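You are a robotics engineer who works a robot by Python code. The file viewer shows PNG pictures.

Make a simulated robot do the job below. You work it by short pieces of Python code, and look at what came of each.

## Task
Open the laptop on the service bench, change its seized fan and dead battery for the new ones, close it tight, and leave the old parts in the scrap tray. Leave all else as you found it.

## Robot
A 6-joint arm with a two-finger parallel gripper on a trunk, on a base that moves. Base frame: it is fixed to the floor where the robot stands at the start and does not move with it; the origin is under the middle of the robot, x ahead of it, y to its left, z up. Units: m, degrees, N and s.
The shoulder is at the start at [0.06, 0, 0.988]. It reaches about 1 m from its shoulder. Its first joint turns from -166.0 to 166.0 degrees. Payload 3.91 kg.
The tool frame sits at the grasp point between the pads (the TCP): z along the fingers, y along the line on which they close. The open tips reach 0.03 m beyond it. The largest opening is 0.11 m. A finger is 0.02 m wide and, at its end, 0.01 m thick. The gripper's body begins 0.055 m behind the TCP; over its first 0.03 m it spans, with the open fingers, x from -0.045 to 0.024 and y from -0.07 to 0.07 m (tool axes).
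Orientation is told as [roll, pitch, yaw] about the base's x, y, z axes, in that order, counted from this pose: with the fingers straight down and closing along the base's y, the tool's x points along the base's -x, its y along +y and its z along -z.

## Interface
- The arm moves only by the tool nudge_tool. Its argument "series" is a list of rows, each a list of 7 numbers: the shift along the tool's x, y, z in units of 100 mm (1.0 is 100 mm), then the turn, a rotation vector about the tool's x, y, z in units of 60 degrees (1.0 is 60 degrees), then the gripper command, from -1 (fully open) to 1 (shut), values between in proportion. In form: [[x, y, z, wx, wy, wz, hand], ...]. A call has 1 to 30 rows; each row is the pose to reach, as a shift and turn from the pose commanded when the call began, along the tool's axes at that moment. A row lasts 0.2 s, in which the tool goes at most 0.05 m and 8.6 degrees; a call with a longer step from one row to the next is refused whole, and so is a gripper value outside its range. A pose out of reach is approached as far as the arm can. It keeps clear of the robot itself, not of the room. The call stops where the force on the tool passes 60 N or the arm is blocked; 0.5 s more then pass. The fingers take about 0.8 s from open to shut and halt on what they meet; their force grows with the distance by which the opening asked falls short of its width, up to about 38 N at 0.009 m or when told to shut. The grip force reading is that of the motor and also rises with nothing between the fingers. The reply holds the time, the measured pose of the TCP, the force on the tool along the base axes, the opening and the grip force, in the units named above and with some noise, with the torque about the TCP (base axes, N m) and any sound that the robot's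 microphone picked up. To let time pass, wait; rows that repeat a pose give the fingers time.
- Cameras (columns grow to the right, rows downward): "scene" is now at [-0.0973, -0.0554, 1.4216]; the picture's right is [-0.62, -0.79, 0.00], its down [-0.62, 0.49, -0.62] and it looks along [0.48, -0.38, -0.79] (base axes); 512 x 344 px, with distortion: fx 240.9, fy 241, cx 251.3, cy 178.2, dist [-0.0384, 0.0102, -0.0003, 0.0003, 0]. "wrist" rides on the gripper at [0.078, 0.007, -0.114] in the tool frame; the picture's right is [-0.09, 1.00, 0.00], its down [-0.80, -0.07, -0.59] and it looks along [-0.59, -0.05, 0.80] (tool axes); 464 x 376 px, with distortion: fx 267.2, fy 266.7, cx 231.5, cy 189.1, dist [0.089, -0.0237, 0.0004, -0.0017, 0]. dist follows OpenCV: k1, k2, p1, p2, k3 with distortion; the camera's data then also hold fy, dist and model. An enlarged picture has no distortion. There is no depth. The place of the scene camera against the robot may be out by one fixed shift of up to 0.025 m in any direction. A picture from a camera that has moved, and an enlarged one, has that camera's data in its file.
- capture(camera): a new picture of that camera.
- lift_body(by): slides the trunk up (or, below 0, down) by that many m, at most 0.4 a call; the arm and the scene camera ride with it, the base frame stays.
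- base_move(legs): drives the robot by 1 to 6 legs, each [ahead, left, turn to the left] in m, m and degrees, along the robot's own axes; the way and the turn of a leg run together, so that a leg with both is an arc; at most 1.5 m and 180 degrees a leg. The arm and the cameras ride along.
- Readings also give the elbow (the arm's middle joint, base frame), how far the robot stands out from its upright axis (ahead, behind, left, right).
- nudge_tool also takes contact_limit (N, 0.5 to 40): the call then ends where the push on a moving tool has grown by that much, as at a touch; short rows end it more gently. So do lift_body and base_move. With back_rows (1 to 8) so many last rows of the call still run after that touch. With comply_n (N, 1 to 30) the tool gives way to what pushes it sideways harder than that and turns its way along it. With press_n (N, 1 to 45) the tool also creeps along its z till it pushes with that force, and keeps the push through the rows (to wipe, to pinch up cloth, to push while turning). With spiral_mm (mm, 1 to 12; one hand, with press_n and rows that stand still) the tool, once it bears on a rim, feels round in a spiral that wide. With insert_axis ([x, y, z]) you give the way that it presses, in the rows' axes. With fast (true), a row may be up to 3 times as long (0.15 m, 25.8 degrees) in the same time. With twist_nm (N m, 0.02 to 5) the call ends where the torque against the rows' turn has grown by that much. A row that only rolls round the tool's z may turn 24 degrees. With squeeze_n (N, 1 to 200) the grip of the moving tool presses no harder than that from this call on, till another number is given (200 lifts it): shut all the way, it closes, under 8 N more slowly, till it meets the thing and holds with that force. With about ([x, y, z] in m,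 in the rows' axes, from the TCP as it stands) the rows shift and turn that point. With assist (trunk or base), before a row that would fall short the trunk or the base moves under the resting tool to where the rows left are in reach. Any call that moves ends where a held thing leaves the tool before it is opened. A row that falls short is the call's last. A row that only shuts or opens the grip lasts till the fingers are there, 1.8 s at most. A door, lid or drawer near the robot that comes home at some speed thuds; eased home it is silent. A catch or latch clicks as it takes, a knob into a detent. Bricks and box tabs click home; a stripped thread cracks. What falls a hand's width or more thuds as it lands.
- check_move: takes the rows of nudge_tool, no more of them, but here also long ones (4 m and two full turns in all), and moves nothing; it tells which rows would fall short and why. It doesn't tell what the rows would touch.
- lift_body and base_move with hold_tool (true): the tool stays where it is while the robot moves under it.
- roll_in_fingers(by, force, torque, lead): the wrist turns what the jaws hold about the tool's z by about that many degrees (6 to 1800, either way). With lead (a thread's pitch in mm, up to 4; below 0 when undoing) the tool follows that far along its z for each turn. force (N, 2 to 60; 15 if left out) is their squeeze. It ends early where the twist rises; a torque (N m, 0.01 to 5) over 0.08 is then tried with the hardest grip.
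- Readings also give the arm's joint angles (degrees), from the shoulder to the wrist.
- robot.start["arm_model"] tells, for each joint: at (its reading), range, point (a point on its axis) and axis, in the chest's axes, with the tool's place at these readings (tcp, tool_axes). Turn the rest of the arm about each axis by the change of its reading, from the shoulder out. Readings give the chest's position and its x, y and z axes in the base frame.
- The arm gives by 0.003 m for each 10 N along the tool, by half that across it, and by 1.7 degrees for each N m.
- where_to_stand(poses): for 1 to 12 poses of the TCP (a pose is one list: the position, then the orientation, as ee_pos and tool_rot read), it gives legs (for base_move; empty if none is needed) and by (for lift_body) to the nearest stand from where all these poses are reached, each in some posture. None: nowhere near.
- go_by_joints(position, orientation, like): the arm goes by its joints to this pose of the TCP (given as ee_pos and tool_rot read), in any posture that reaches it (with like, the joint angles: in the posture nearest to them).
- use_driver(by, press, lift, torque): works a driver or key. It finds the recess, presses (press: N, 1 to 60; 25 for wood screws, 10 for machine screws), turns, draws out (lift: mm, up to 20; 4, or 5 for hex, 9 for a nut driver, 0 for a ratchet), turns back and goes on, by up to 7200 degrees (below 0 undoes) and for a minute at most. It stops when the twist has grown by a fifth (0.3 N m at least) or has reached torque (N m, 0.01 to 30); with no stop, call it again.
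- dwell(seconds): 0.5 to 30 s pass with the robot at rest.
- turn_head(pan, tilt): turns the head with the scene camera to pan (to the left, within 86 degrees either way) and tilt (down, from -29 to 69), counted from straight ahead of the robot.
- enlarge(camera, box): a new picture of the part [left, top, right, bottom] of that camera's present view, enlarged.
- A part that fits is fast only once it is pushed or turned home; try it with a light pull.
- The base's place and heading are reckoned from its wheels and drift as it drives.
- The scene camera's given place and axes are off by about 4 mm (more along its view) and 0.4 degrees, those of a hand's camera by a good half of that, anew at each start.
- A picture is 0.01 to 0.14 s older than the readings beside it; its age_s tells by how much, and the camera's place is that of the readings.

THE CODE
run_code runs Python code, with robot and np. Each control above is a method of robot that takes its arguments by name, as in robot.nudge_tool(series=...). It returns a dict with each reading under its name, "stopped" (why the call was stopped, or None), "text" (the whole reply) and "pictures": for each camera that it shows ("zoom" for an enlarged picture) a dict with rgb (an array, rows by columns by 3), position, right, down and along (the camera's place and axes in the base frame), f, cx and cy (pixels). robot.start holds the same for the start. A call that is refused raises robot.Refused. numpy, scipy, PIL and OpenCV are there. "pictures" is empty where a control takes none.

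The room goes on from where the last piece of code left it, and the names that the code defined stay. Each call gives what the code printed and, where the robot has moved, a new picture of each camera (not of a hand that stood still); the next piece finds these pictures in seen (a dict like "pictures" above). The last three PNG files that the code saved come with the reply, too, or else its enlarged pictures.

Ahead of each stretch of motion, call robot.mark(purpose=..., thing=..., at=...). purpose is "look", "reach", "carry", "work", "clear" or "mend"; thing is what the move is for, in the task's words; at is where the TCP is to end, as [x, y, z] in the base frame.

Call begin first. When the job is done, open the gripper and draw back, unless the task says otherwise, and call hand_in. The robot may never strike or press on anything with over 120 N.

Request:
begin()

```text
The code runs in /workdir/runs/start0.
time_s: 0.0
ee_pos: [0.4681, 0.1866, 1.041]
tool_rot: [0.0, 0.0, 0.0]
contact_force: [0.3, -0.5, 0.0]
ft_torque: [0.0, 0.01, 0.02]
grip_width: 0.1103
gripper_force: 0.1
joint angles: [-32.9, 22.2, 0.0, 85.7, 0.0, 72.1, 32.9]
elbow: [0.1593, 0.0632, 1.4051]
trunk travel left (down, up): [-0.403, 0.137]
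robot x, y, heading: [-0.0033, 0.0013, -0.2]
stands out: [0.518, 0.28, 0.294, 0.28]
chest position: [0.0016, 0.0012, 0.9884]
chest axes: [[1.0, 0.0, -0.0007], [0.0, 1.0, -0.0006], [0.0007, 0.0006, 1.0]]
head pan, tilt: [-38.1, 52.0]
at 0 s; pictures: scene, wrist
```

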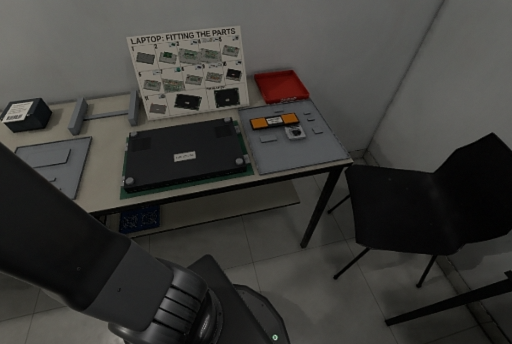

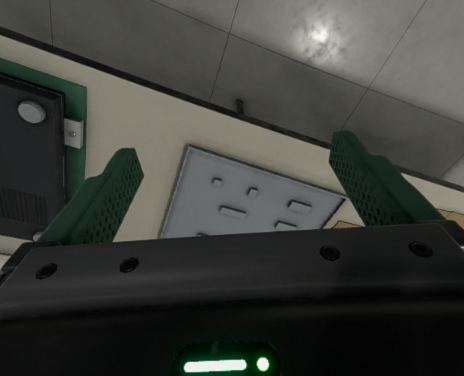

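```python
import numpy as np
from PIL import Image
print(robot.start.keys())
for k,v in robot.start.items():
    if k not in ('pictures',): print(k, v)
for k,v in robot.start['pictures'].items():
    print(k,{a:b for a,b in v.items() if a!='rgb'})
r=robot.enlarge(camera='scene', box=[120,20,260,125])
print(r['text'])
Image.fromarray(r['pictures']['zoom']['rgb']).save('a.png')
r=robot.enlarge(camera='scene', box=[110,100,270,210])
Image.fromarray(r['pictures']['zoom']['rgb']).save('b.png')
r=robot.enlarge(camera='scene', box=[230,60,370,185])
Image.fromarray(r['pictures']['zoom']['rgb']).save('c.png')
```

```text
dict_keys(['stopped', 'text', 'time_s', 'ee_pos', 'tool_rot', 'contact_force', 'ft_torque', 'grip_width', 'gripper_force', 'joint angles', 'elbow', 'trunk travel left (down, up)', 'robot x, y, heading', 'stands out', 'chest position', 'chest axes', 'head pan, tilt', 'pictures', 'arm_model'])
stopped None
text time_s: 0.0
ee_pos: [0.4681, 0.1866, 1.041]
tool_rot: [0.0, 0.0, 0.0]
contact_force: [0.3, -0.5, 0.0]
ft_torque: [0.0, 0.01, 0.02]
grip_width: 0.1103
gripper_force: 0.1
joint angles: [-32.9, 22.2, 0.0, 85.7, 0.0, 72.1, 32.9]
elbow: [0.1593, 0.0632, 1.4051]
trunk travel left (down, up): [-0.403, 0.137]
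robot x, y, heading: [-0.0033, 0.0013, -0.2]
stands out: [0.518, 0.28, 0.294, 0.28]
chest position: [0.0016, 0.0012, 0.9884]
chest axes: [[1.0, 0.0, -0.0007], [0.0, 1.0, -0.0006], [0.0007, 0.0006, 1.0]]
head pan, tilt: [-38.1, 52.0]
time_s 0.0
ee_pos [0.4681, 0.1866, 1.041]
tool_rot [0.0, 0.0, 0.0]
contact_force [0.3, -0.5, 0.0]
ft_torque [0.0, 0.01, 0.02]
grip_width 0.1103
gripper_force 0.1
joint angles [-32.9, 22.2, 0.0, 85.7, 0.0, 72.1, 32.9]
elbow [0.1593, 0.0632, 1.4051]
trunk travel left (down, up) [-0.403, 0.137]
robot x, y, heading [-0.0033, 0.0013, -0.2]
stands out [0.518, 0.28, 0.294, 0.28]
chest position [0.0016, 0.0012, 0.9884]
chest axes [[1.0, 0.0, -0.0007], [0.0, 1.0, -0.0006], [0.0007, 0.0006, 1.0]]
head pan, tilt [-38.1, 52.0]
arm_model {'at': [-32.85, 22.18, 0.0, 85.75, 0.0, 72.07, 32.85], 'range': [[-164.0, 164.0], [-84.0, 118.0], [0.0, 0.0], [2.0, 152.0], [-164.0, 164.0], [-115.0, 115.0], [-172.0, 172.0]], 'point': [[0.0595, -0.0005, -0.1798], [0.0594, -0.0006, 0.0002], [0.1002, 0.0257, 0.1197], [0.1566, 0.0621, 0.4173], [0.2358, 0.1132, 0.3344], [0.4668, 0.1849, 0.2592], [0.4668, 0.185, 0.1892]], 'axis': [[0.0007, 0.0006, -1.0], [-0.5425, 0.8401, 0.0002], [0.0, 0.0, 0.0], [-0.5425, 0.8401, 0.0002], [0.7995, 0.5163, -0.307], [-0.5425, 0.8401, 0.0001], [0.0007, 0.0006, -1.0]], 'slides': [False, False, False, False, False, False, False], 'tcp': [0.4669, 0.1851, 0.0542], 'tool_axes': [[-1.0, 0.0, -0.0007], [0.0, 1.0, 0.0006], [0.0007, 0.0006, -1.0]]}
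scene {'position': array([-0.0973, -0.0554,  1.4216]), 'right': array([-0.6167, -0.7872,  0.0009]), 'down': array([-0.6208,  0.4856, -0.6154]), 'along': array([ 0.484 , -0.3801, -0.7882]), 'f': 240.9, 'cx': 251.3, 'cy': 178.2, 'fy': 241.0, 'dist': array([-0.0384,  0.0102, -0.0003,  0.0003,  0.    ]), 'model': 'radial', 'age_s': 0.021}
wrist {'position': array([0.3902, 0.1929, 1.1539]), 'right': array([ 8.710e-02,  9.962e-01, -8.000e-04]), 'down': array([ 0.8012, -0.0696,  0.5943]), 'along': array([ 0.592 , -0.0524, -0.8042]), 'f': 267.2, 'cx': 231.5, 'cy': 189.1, 'fy': 266.7, 'dist': array([ 0.089 , -0.0237,  0.0004, -0.0017,  0.    ]), 'model': 'radial', 'age_s': 0.036}
3.18 times; it has an f, cx and cy of its own
at 0 s; pictures: a.png, b.png, c.png
```

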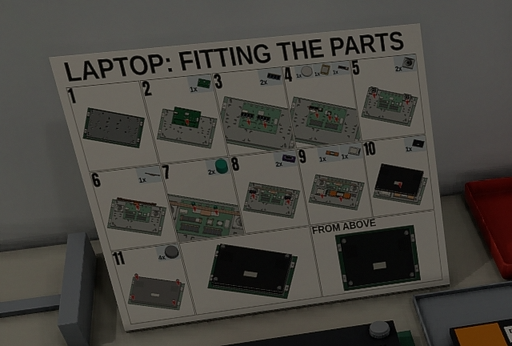

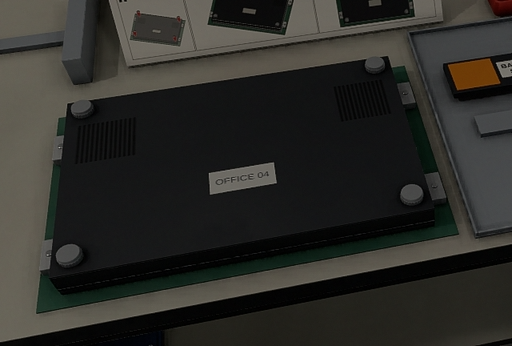

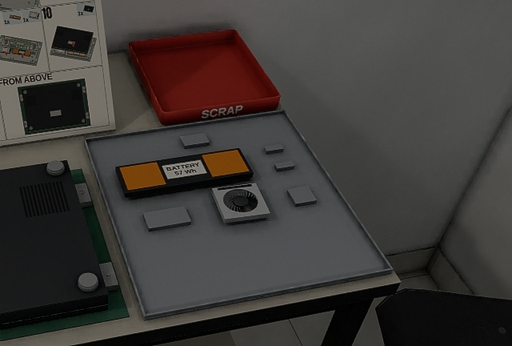

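```python
def Z(cam,box,name,gain=1.0,gamma=0.7,scale=2):
    r=robot.enlarge(camera=cam, box=list(box))
    p=r['pictures']['zoom']
    a=p['rgb'].astype(float)/255
    a=np.clip(a*gain,0,1)**gamma
    im=Image.fromarray((a*255).astype('uint8'))
    if scale!=1: im=im.resize((int(im.width*scale),int(im.height*scale)),Image.LANCZOS)
    im.save(name)
    return p
Z('scene',[125,30,200,80],'a.png',1.5)
Z('scene',[180,28,255,78],'b.png',1.5)
Z('scene',[130,68,205,118],'c.png',1.5)
```

```text
at 0 s; pictures: a.png, b.png, c.png
```

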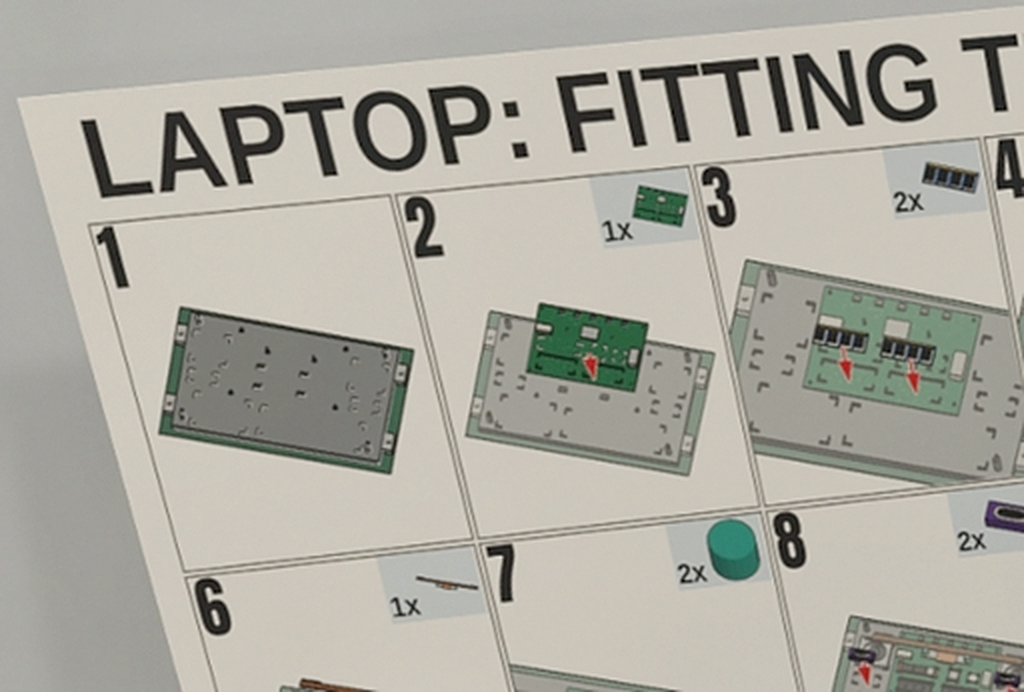

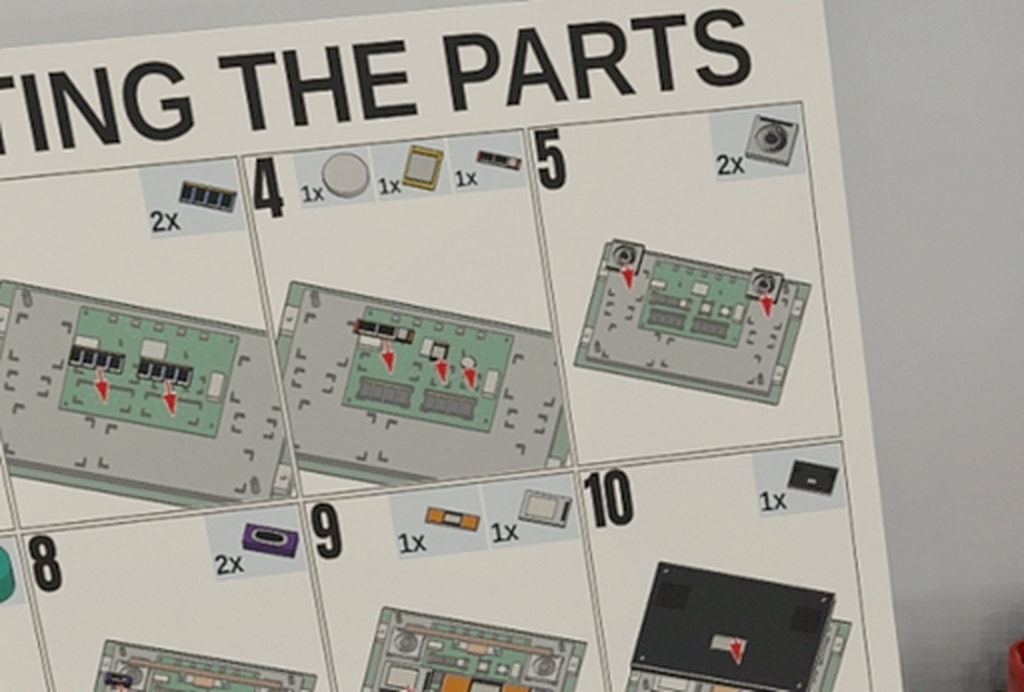

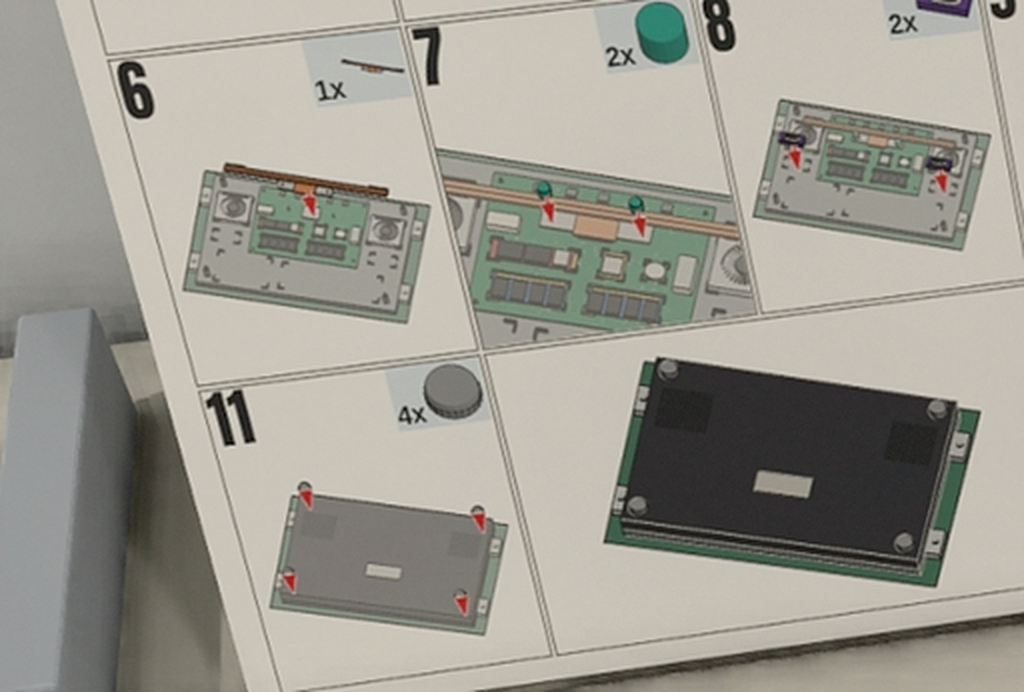

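```python
Z('scene',[180,60,255,110],'a.png',1.5)
Z('scene',[0,80,150,200],'b.png',1.5)
Z('scene',[0,0,512,344],'c.png',1.5)
```

```text
at 0 s; pictures: a.png, b.png, c.png
```

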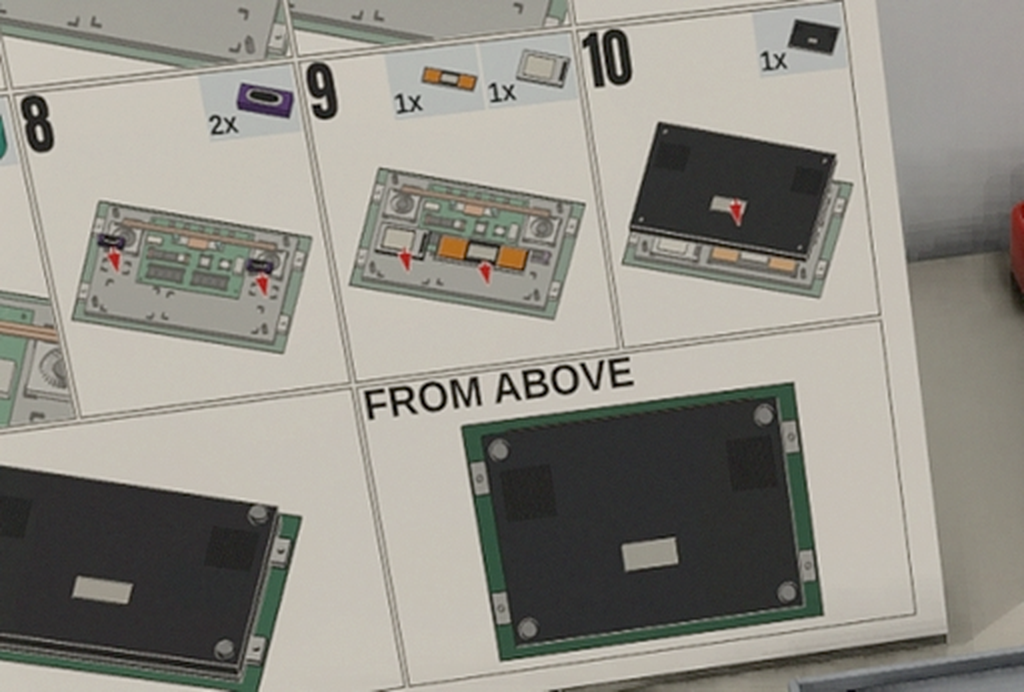

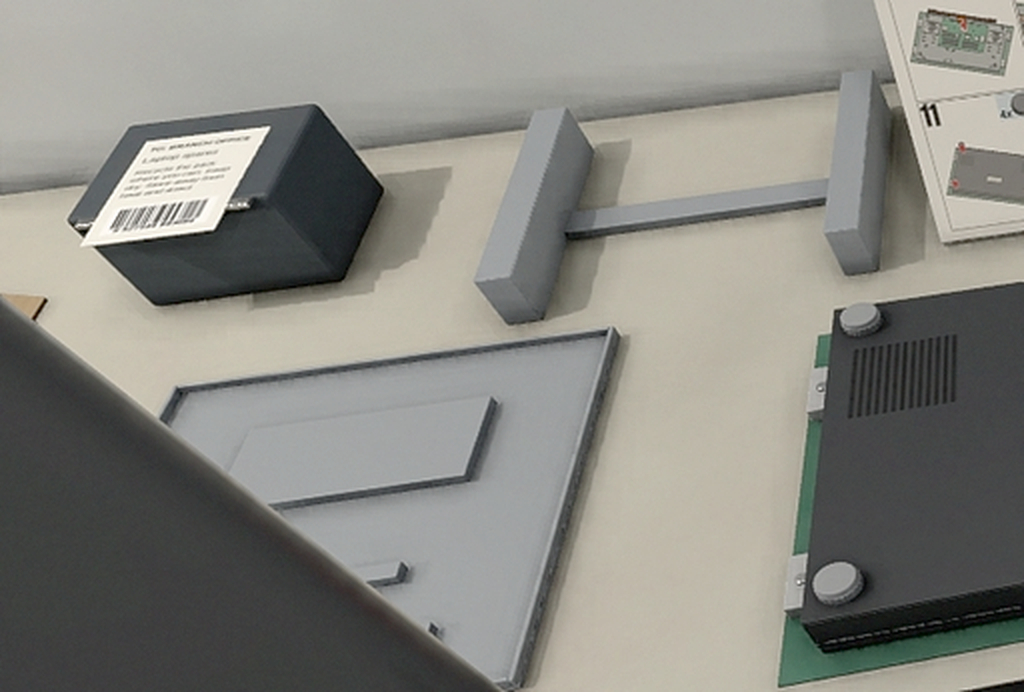

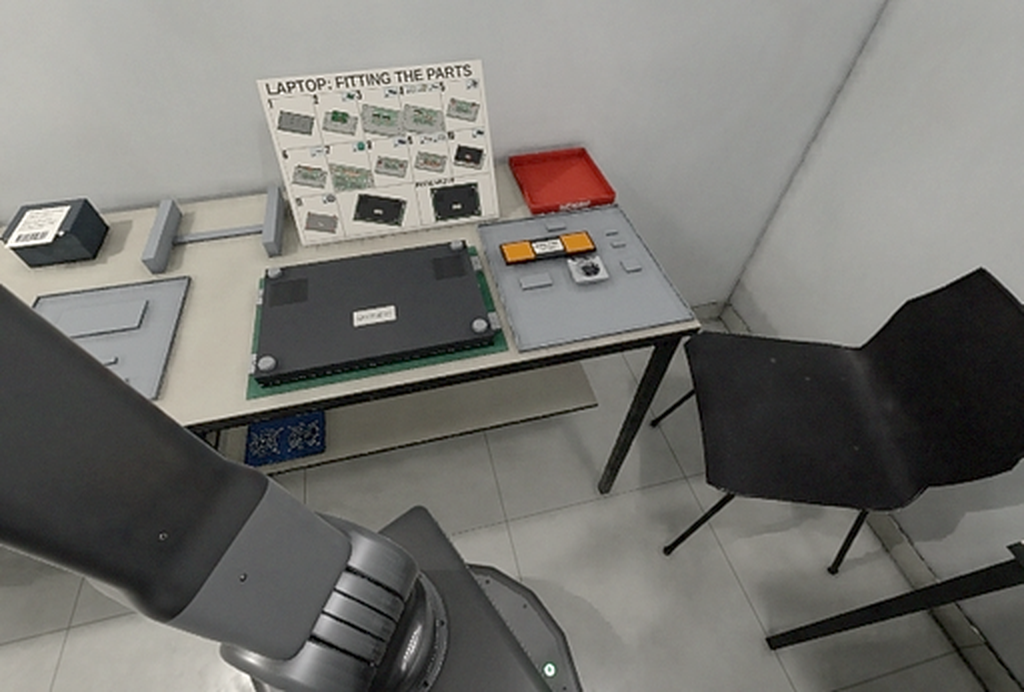

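```python
import cv2
from scipy.spatial.transform import Rotation as Rot
def ray(p,u,v):
    fy=p.get('fy',p['f'])
    if p.get('dist') is not None and np.any(p.get('dist')):
        K=np.array([[p['f'],0,p['cx']],[0,fy,p['cy']],[0,0,1]])
        x,y=cv2.undistortPoints(np.array([[[u,v]]],float),K,np.array(p['dist'],float))[0,0]
    else:
        x,y=(u-p['cx'])/p['f'],(v-p['cy'])/fy
    d=np.array(p['along'])+x*np.array(p['right'])+y*np.array(p['down'])
    return np.array(p['position']),d/np.linalg.norm(d)
def onz(p,u,v,z):
    o,d=ray(p,u,v); return o+d*(z-o[2])/d[2]
def proj(p,X):
    d=np.array(X)-p['position']; z=d@p['along']; x=d@p['right']/z; y=d@p['down']/z
    if p.get('dist') is not None and np.any(p.get('dist')):
        k1,k2,p1,p2,k3=p['dist']; r2=x*x+y*y; f=1+k1*r2+k2*r2*r2+k3*r2**3
        x,y=x*f+2*p1*x*y+p2*(r2+2*x*x), y*f+p1*(r2+2*y*y)+2*p2*x*y
    return np.array([p['cx']+p['f']*x,p['cy']+p.get('fy',p['f'])*y])
def tri(*obs):
    A=np.zeros((3,3));b=np.zeros(3);rs=[]
    for p,u,v in obs:
        o,d=ray(p,u,v);M=np.eye(3)-np.outer(d,d);A+=M;b+=M@o;rs.append((o,M))
    X=np.linalg.solve(A,b)
    return X,[round(float(np.linalg.norm(M@(X-o))),4) for o,M in rs]
np.set_printoptions(precision=4,suppress=True)
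S0=robot.start['pictures']['scene'];W0=robot.start['pictures']['wrist']
print(tri((S0,130,181),(W0,31,111)))
print(tri((S0,75,199),(W0,188,145)))
pw=Z('wrist',[0,40,232,260],'a.png',1.3)
pw2=Z('wrist',[140,110,400,260],'b.png',1.3)
ps=Z('scene',[60,150,170,225],'c.png',1.5)
print({a:b for a,b in pw.items() if a!='rgb'},pw['rgb'].shape)
```

```text
(array([ 0.4829, -0.0395,  0.8443]), [0.0059, 0.0059])
(array([0.5533, 0.1216, 0.8121]), [0.0071, 0.0071])
{'position': array([0.3902, 0.1929, 1.1539]), 'right': array([ 0.0871,  0.9962, -0.0008]), 'down': array([ 0.8012, -0.0696,  0.5943]), 'along': array([ 0.592 , -0.0524, -0.8042]), 'f': 469.2, 'cx': 392.1, 'cy': 256.2, 'age_s': 0.036} (380, 464, 3)
at 0 s; pictures: a.png, b.png, c.png
```

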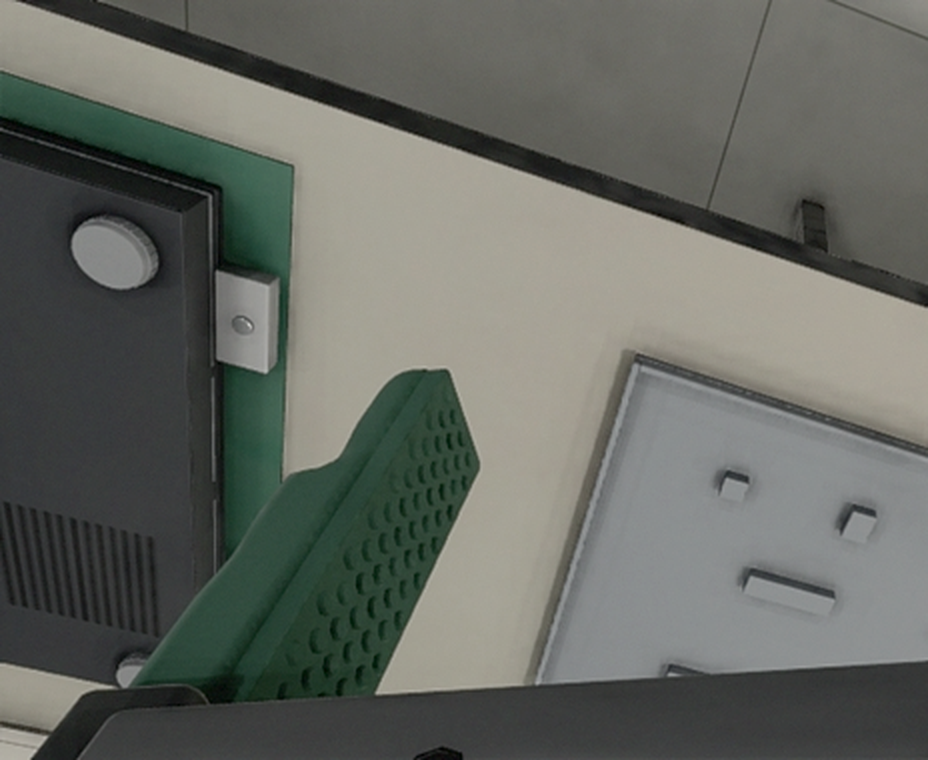

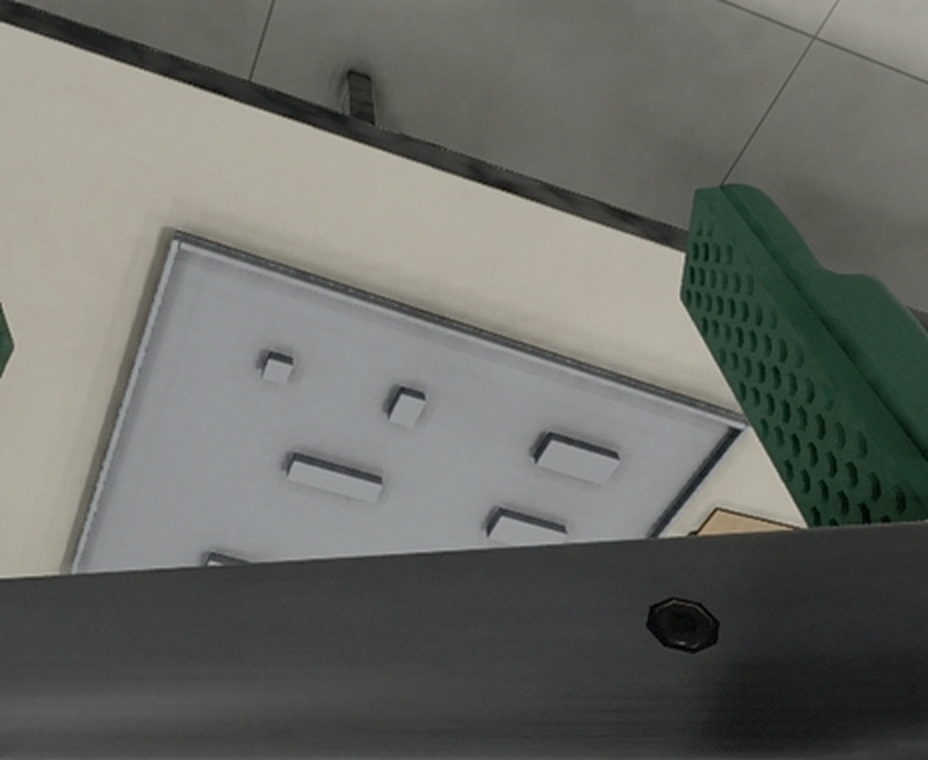

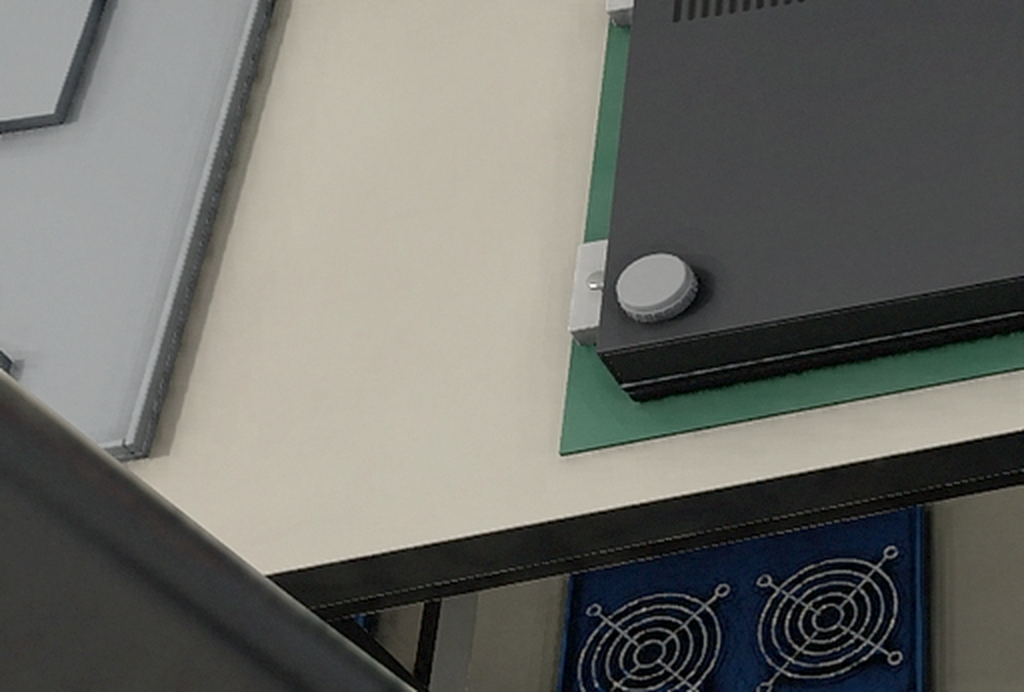

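```python
def h(p,u,v,s=2): return (p,(u+.5)/s-.5,(v+.5)/s-.5)
for n,a,b in [('screw',(112,254),(656,283)),('mat',(293,166),(560,455)),('tray',(636,354),(130,445)),('clamp',(243,324),(596,280))]:
    print(n,tri(h(pw,*a),h(ps,*b)))
for zt in (0.80,):
  for n,uv in dict(matNL=(120,199),matNR=(253,174),matFR=(238,121),rtrayNL=(260,175),rtrayNR=(353,160),rtrayFR=(311,98),rtrayFL=(239,111),scrap=(282,88),fan=(295,133),bat=(275,122),tableNR=(354,165)).items():
    print(n,onz(S0,*uv,zt))
pl=Z('scene',[112,108,262,208],'a.png',1.5)
pr=Z('scene',[235,62,360,180],'b.png',1.5)
pf=Z('scene',[245,105,320,155],'c.png',1.5)
```

```text
screw (array([ 0.4837, -0.0395,  0.8453]), [0.0061, 0.0061])
mat (array([0.4699, 0.0132, 0.8074]), [0.0069, 0.0069])
tray (array([0.5496, 0.1235, 0.8188]), [0.0055, 0.0055])
clamp (array([ 0.522 , -0.0226,  0.8212]), [0.0061, 0.0061])
matNL [0.4707 0.0157 0.8   ]
matNR [ 0.2948 -0.3705  0.8   ]
matFR [ 0.5474 -0.4931  0.8   ]
rtrayNL [ 0.2772 -0.3861  0.8   ]
rtrayNR [ 0.1284 -0.6857  0.8   ]
rtrayFR [ 0.4774 -0.8446  0.8   ]
rtrayFL [ 0.598  -0.5352  0.8   ]
scrap [ 0.616  -0.7967  0.8   ]
fan [ 0.3544 -0.6235  0.8   ]
bat [ 0.451  -0.6065  0.8   ]
tableNR [ 0.1118 -0.6693  0.8   ]
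at 0 s; pictures: a.png, b.png, c.png
```

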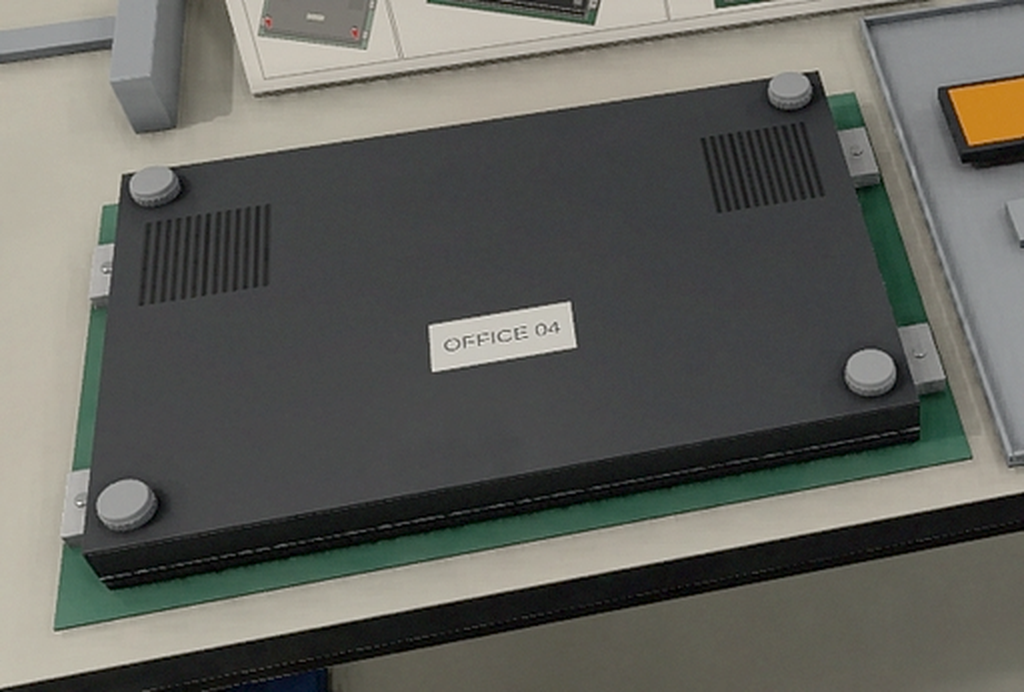

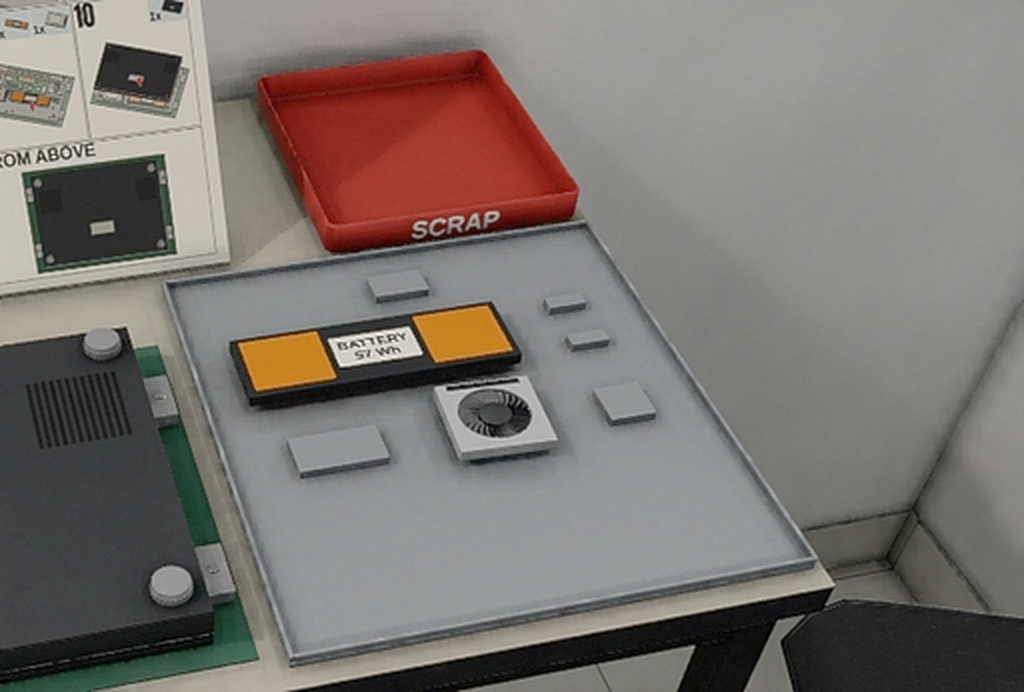

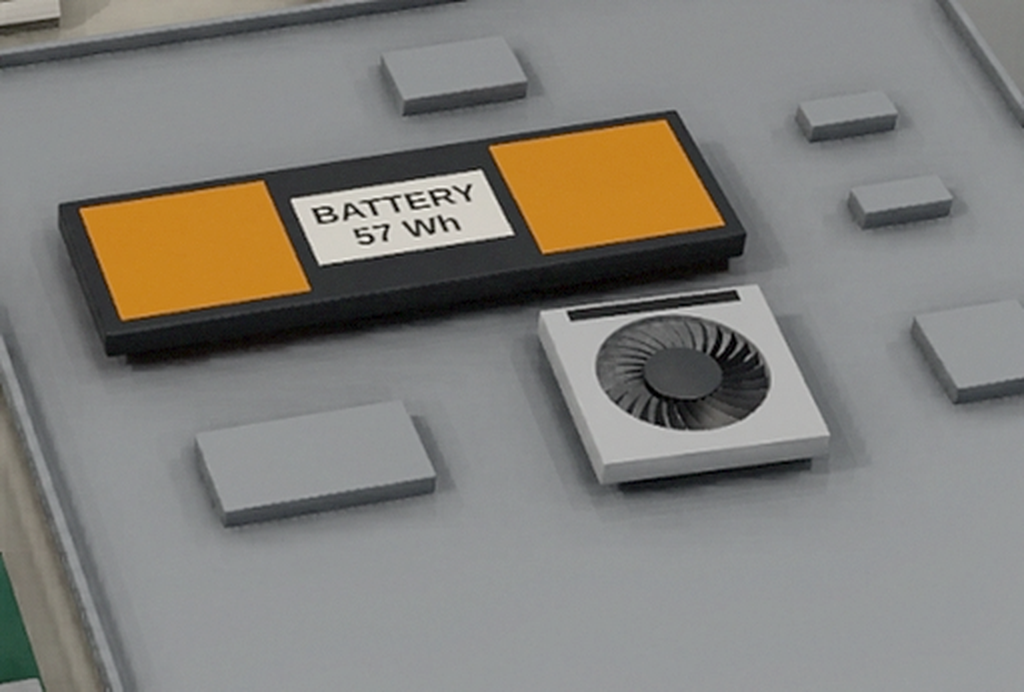

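```python
Z('scene',[115,165,175,205],'a.png',2.5,0.6)
Z('scene',[200,145,260,185],'b.png',2.5,0.6)
Z('wrist',[0,55,100,150],'c.png',2.0,0.6)
```

```text
at 0 s; pictures: a.png, b.png, c.png
```

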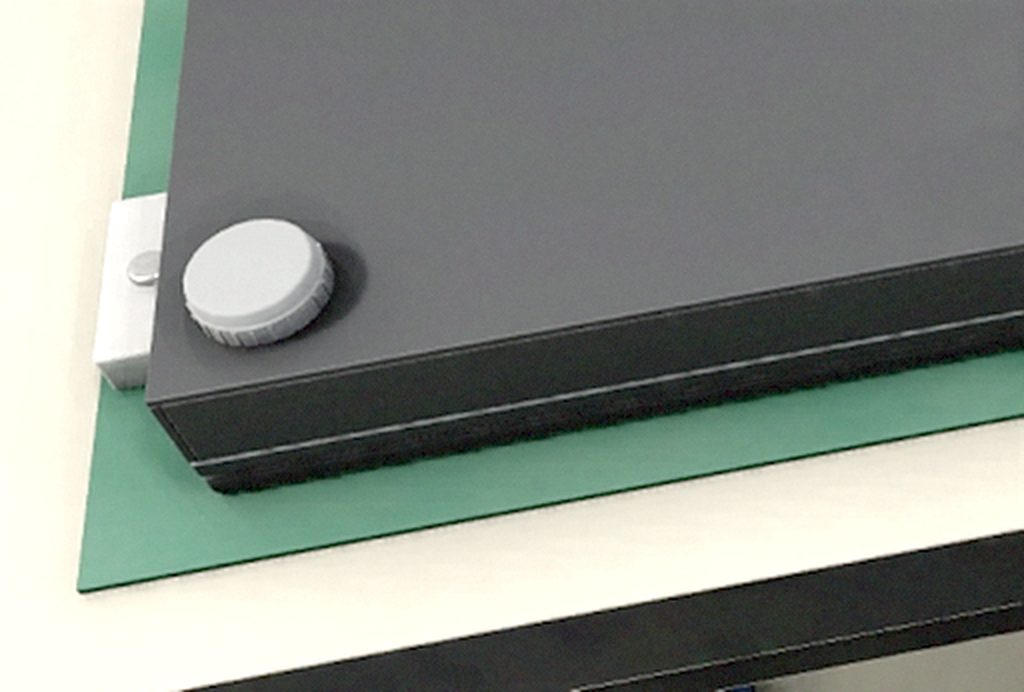

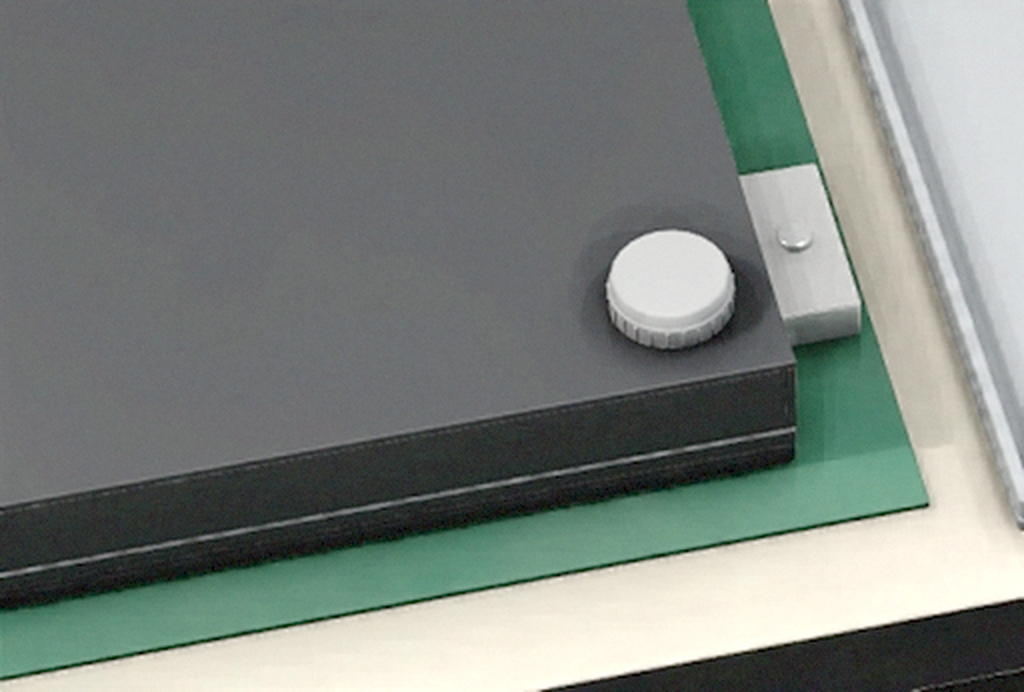

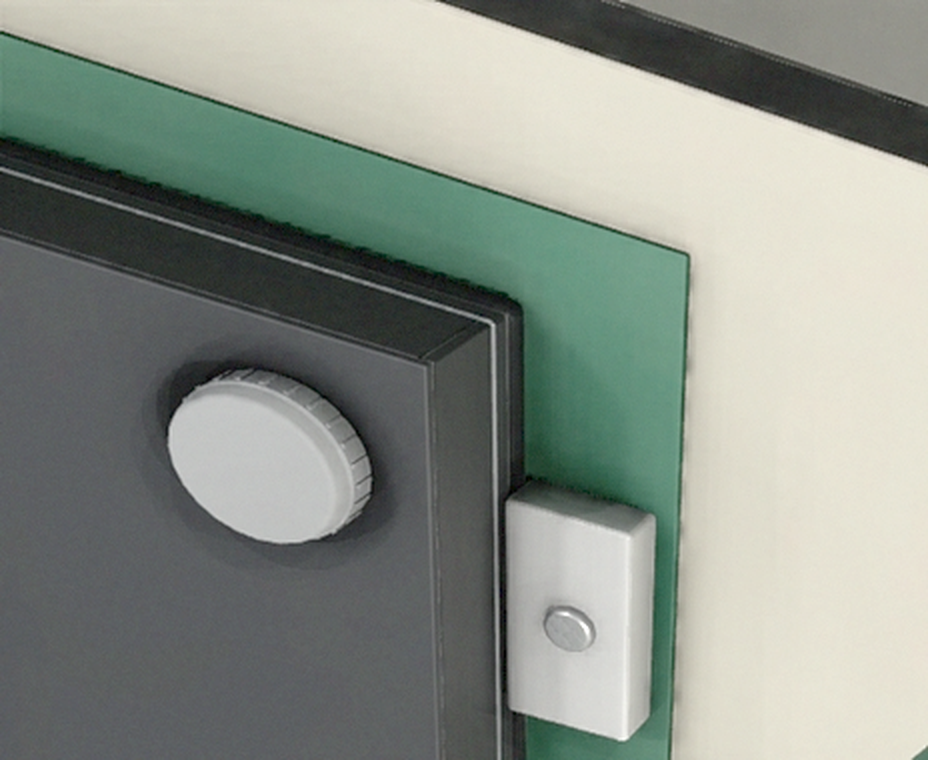

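```python
zc=0.838
C={n:onz(*h(pl,*uv),zc) for n,uv in dict(NL=(83,552),NR=(918,404),FR=(818,71),FL=(122,175)).items()}
print(C)
print(np.linalg.norm(C['NL']-C['NR']),np.linalg.norm(C['FL']-C['FR']),np.linalg.norm(C['NL']-C['FL']),np.linalg.norm(C['NR']-C['FR']))
Z('scene',[216,60,250,84],'a.png',1.8,0.7)
Z('scene',[130,46,164,70],'b.png',1.8,0.7)
Z('scene',[160,135,220,175],'c.png',2.5,0.6)
```

```text
{'NL': array([ 0.4676, -0.0108,  0.838 ]), 'NR': array([ 0.3089, -0.3538,  0.838 ]), 'FR': array([ 0.5431, -0.4609,  0.838 ]), 'FL': array([ 0.7006, -0.1159,  0.838 ])}
0.3779578173324835 0.37916400976712006 0.25562765621561956 0.2575360486905319
at 0 s; pictures: a.png, b.png, c.png
```

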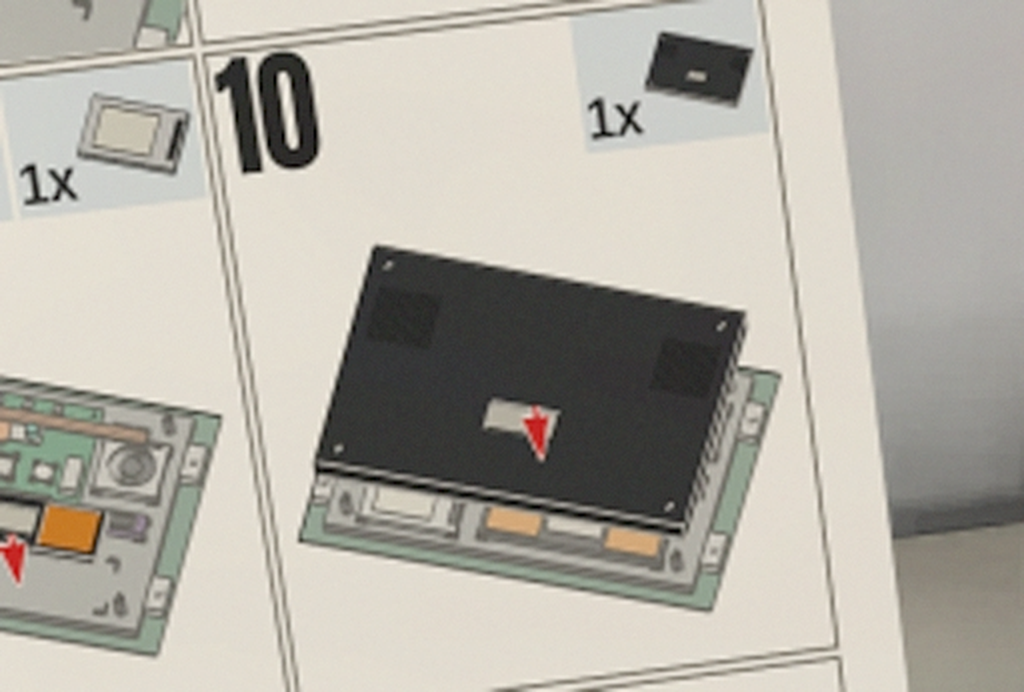

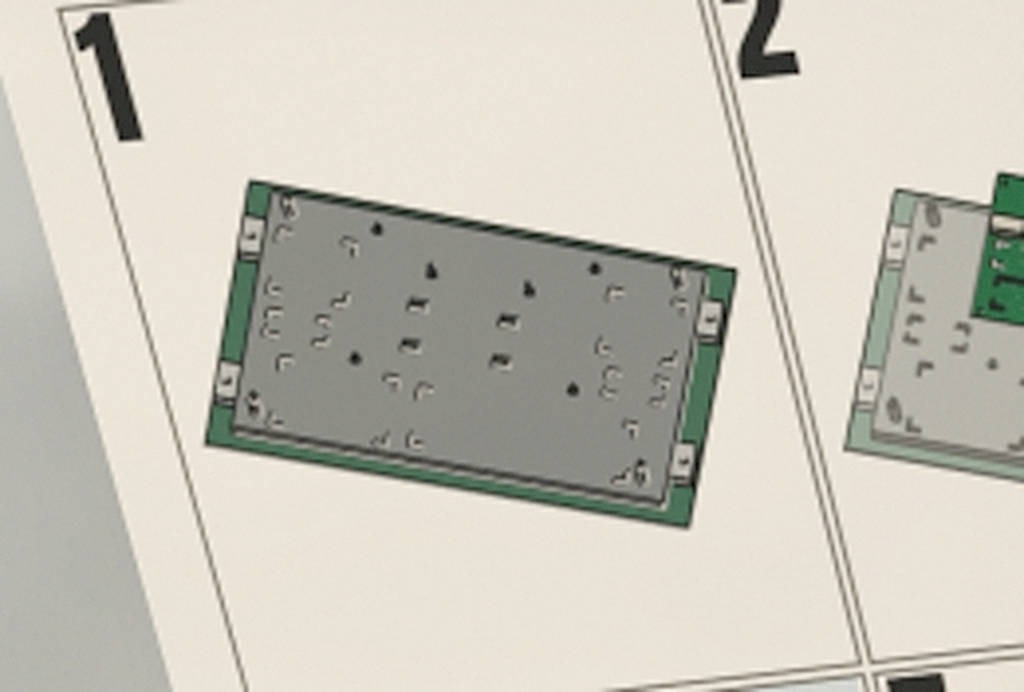

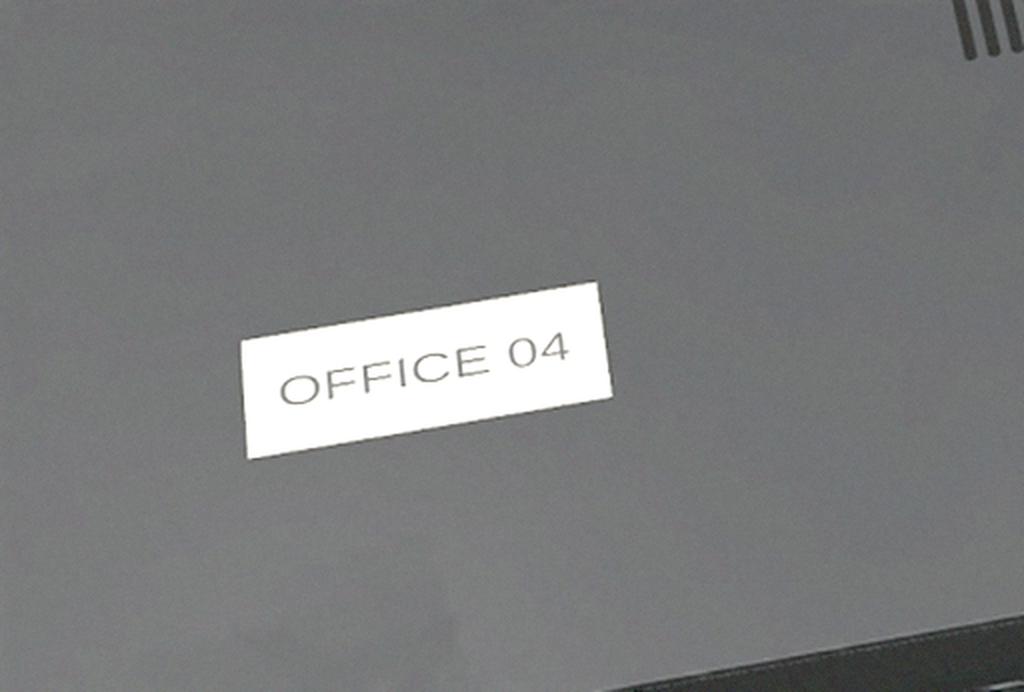

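```python
Z('scene',[170,88,206,112],'a.png',2.2,0.6)
Z('scene',[210,86,246,110],'b.png',2.2,0.6)
robot.mark(purpose='look',thing='service bench',at=[0.4681,0.1866,1.041])
r=robot.turn_head(pan=5,tilt=45)
print(r['text'])
S1=Z('scene',[0,0,512,344],'c.png',1.5)
```

```text
time_s: 1.5
ee_pos: [0.4682, 0.1865, 1.0415]
tool_rot: [-0.1, 0.1, 0.0]
contact_force: [0.2, -0.2, -0.5]
ft_torque: [0.0, 0.0, -0.01]
grip_width: 0.1103
gripper_force: 0.1
joint angles: [-32.8, 22.2, 0.0, 85.7, 0.0, 72.2, 32.8]
elbow: [0.1593, 0.0632, 1.4051]
trunk travel left (down, up): [-0.403, 0.137]
robot x, y, heading: [-0.0033, 0.0013, -0.2]
stands out: [0.518, 0.28, 0.294, 0.28]
chest position: [0.0016, 0.0012, 0.9884]
chest axes: [[1.0, 0.0, -0.0007], [0.0, 1.0, -0.0007], [0.0007, 0.0007, 1.0]]
head pan, tilt: [5.0, 45.0]
at 2 s; pictures: scene, wrist, a.png, b.png, c.png
```

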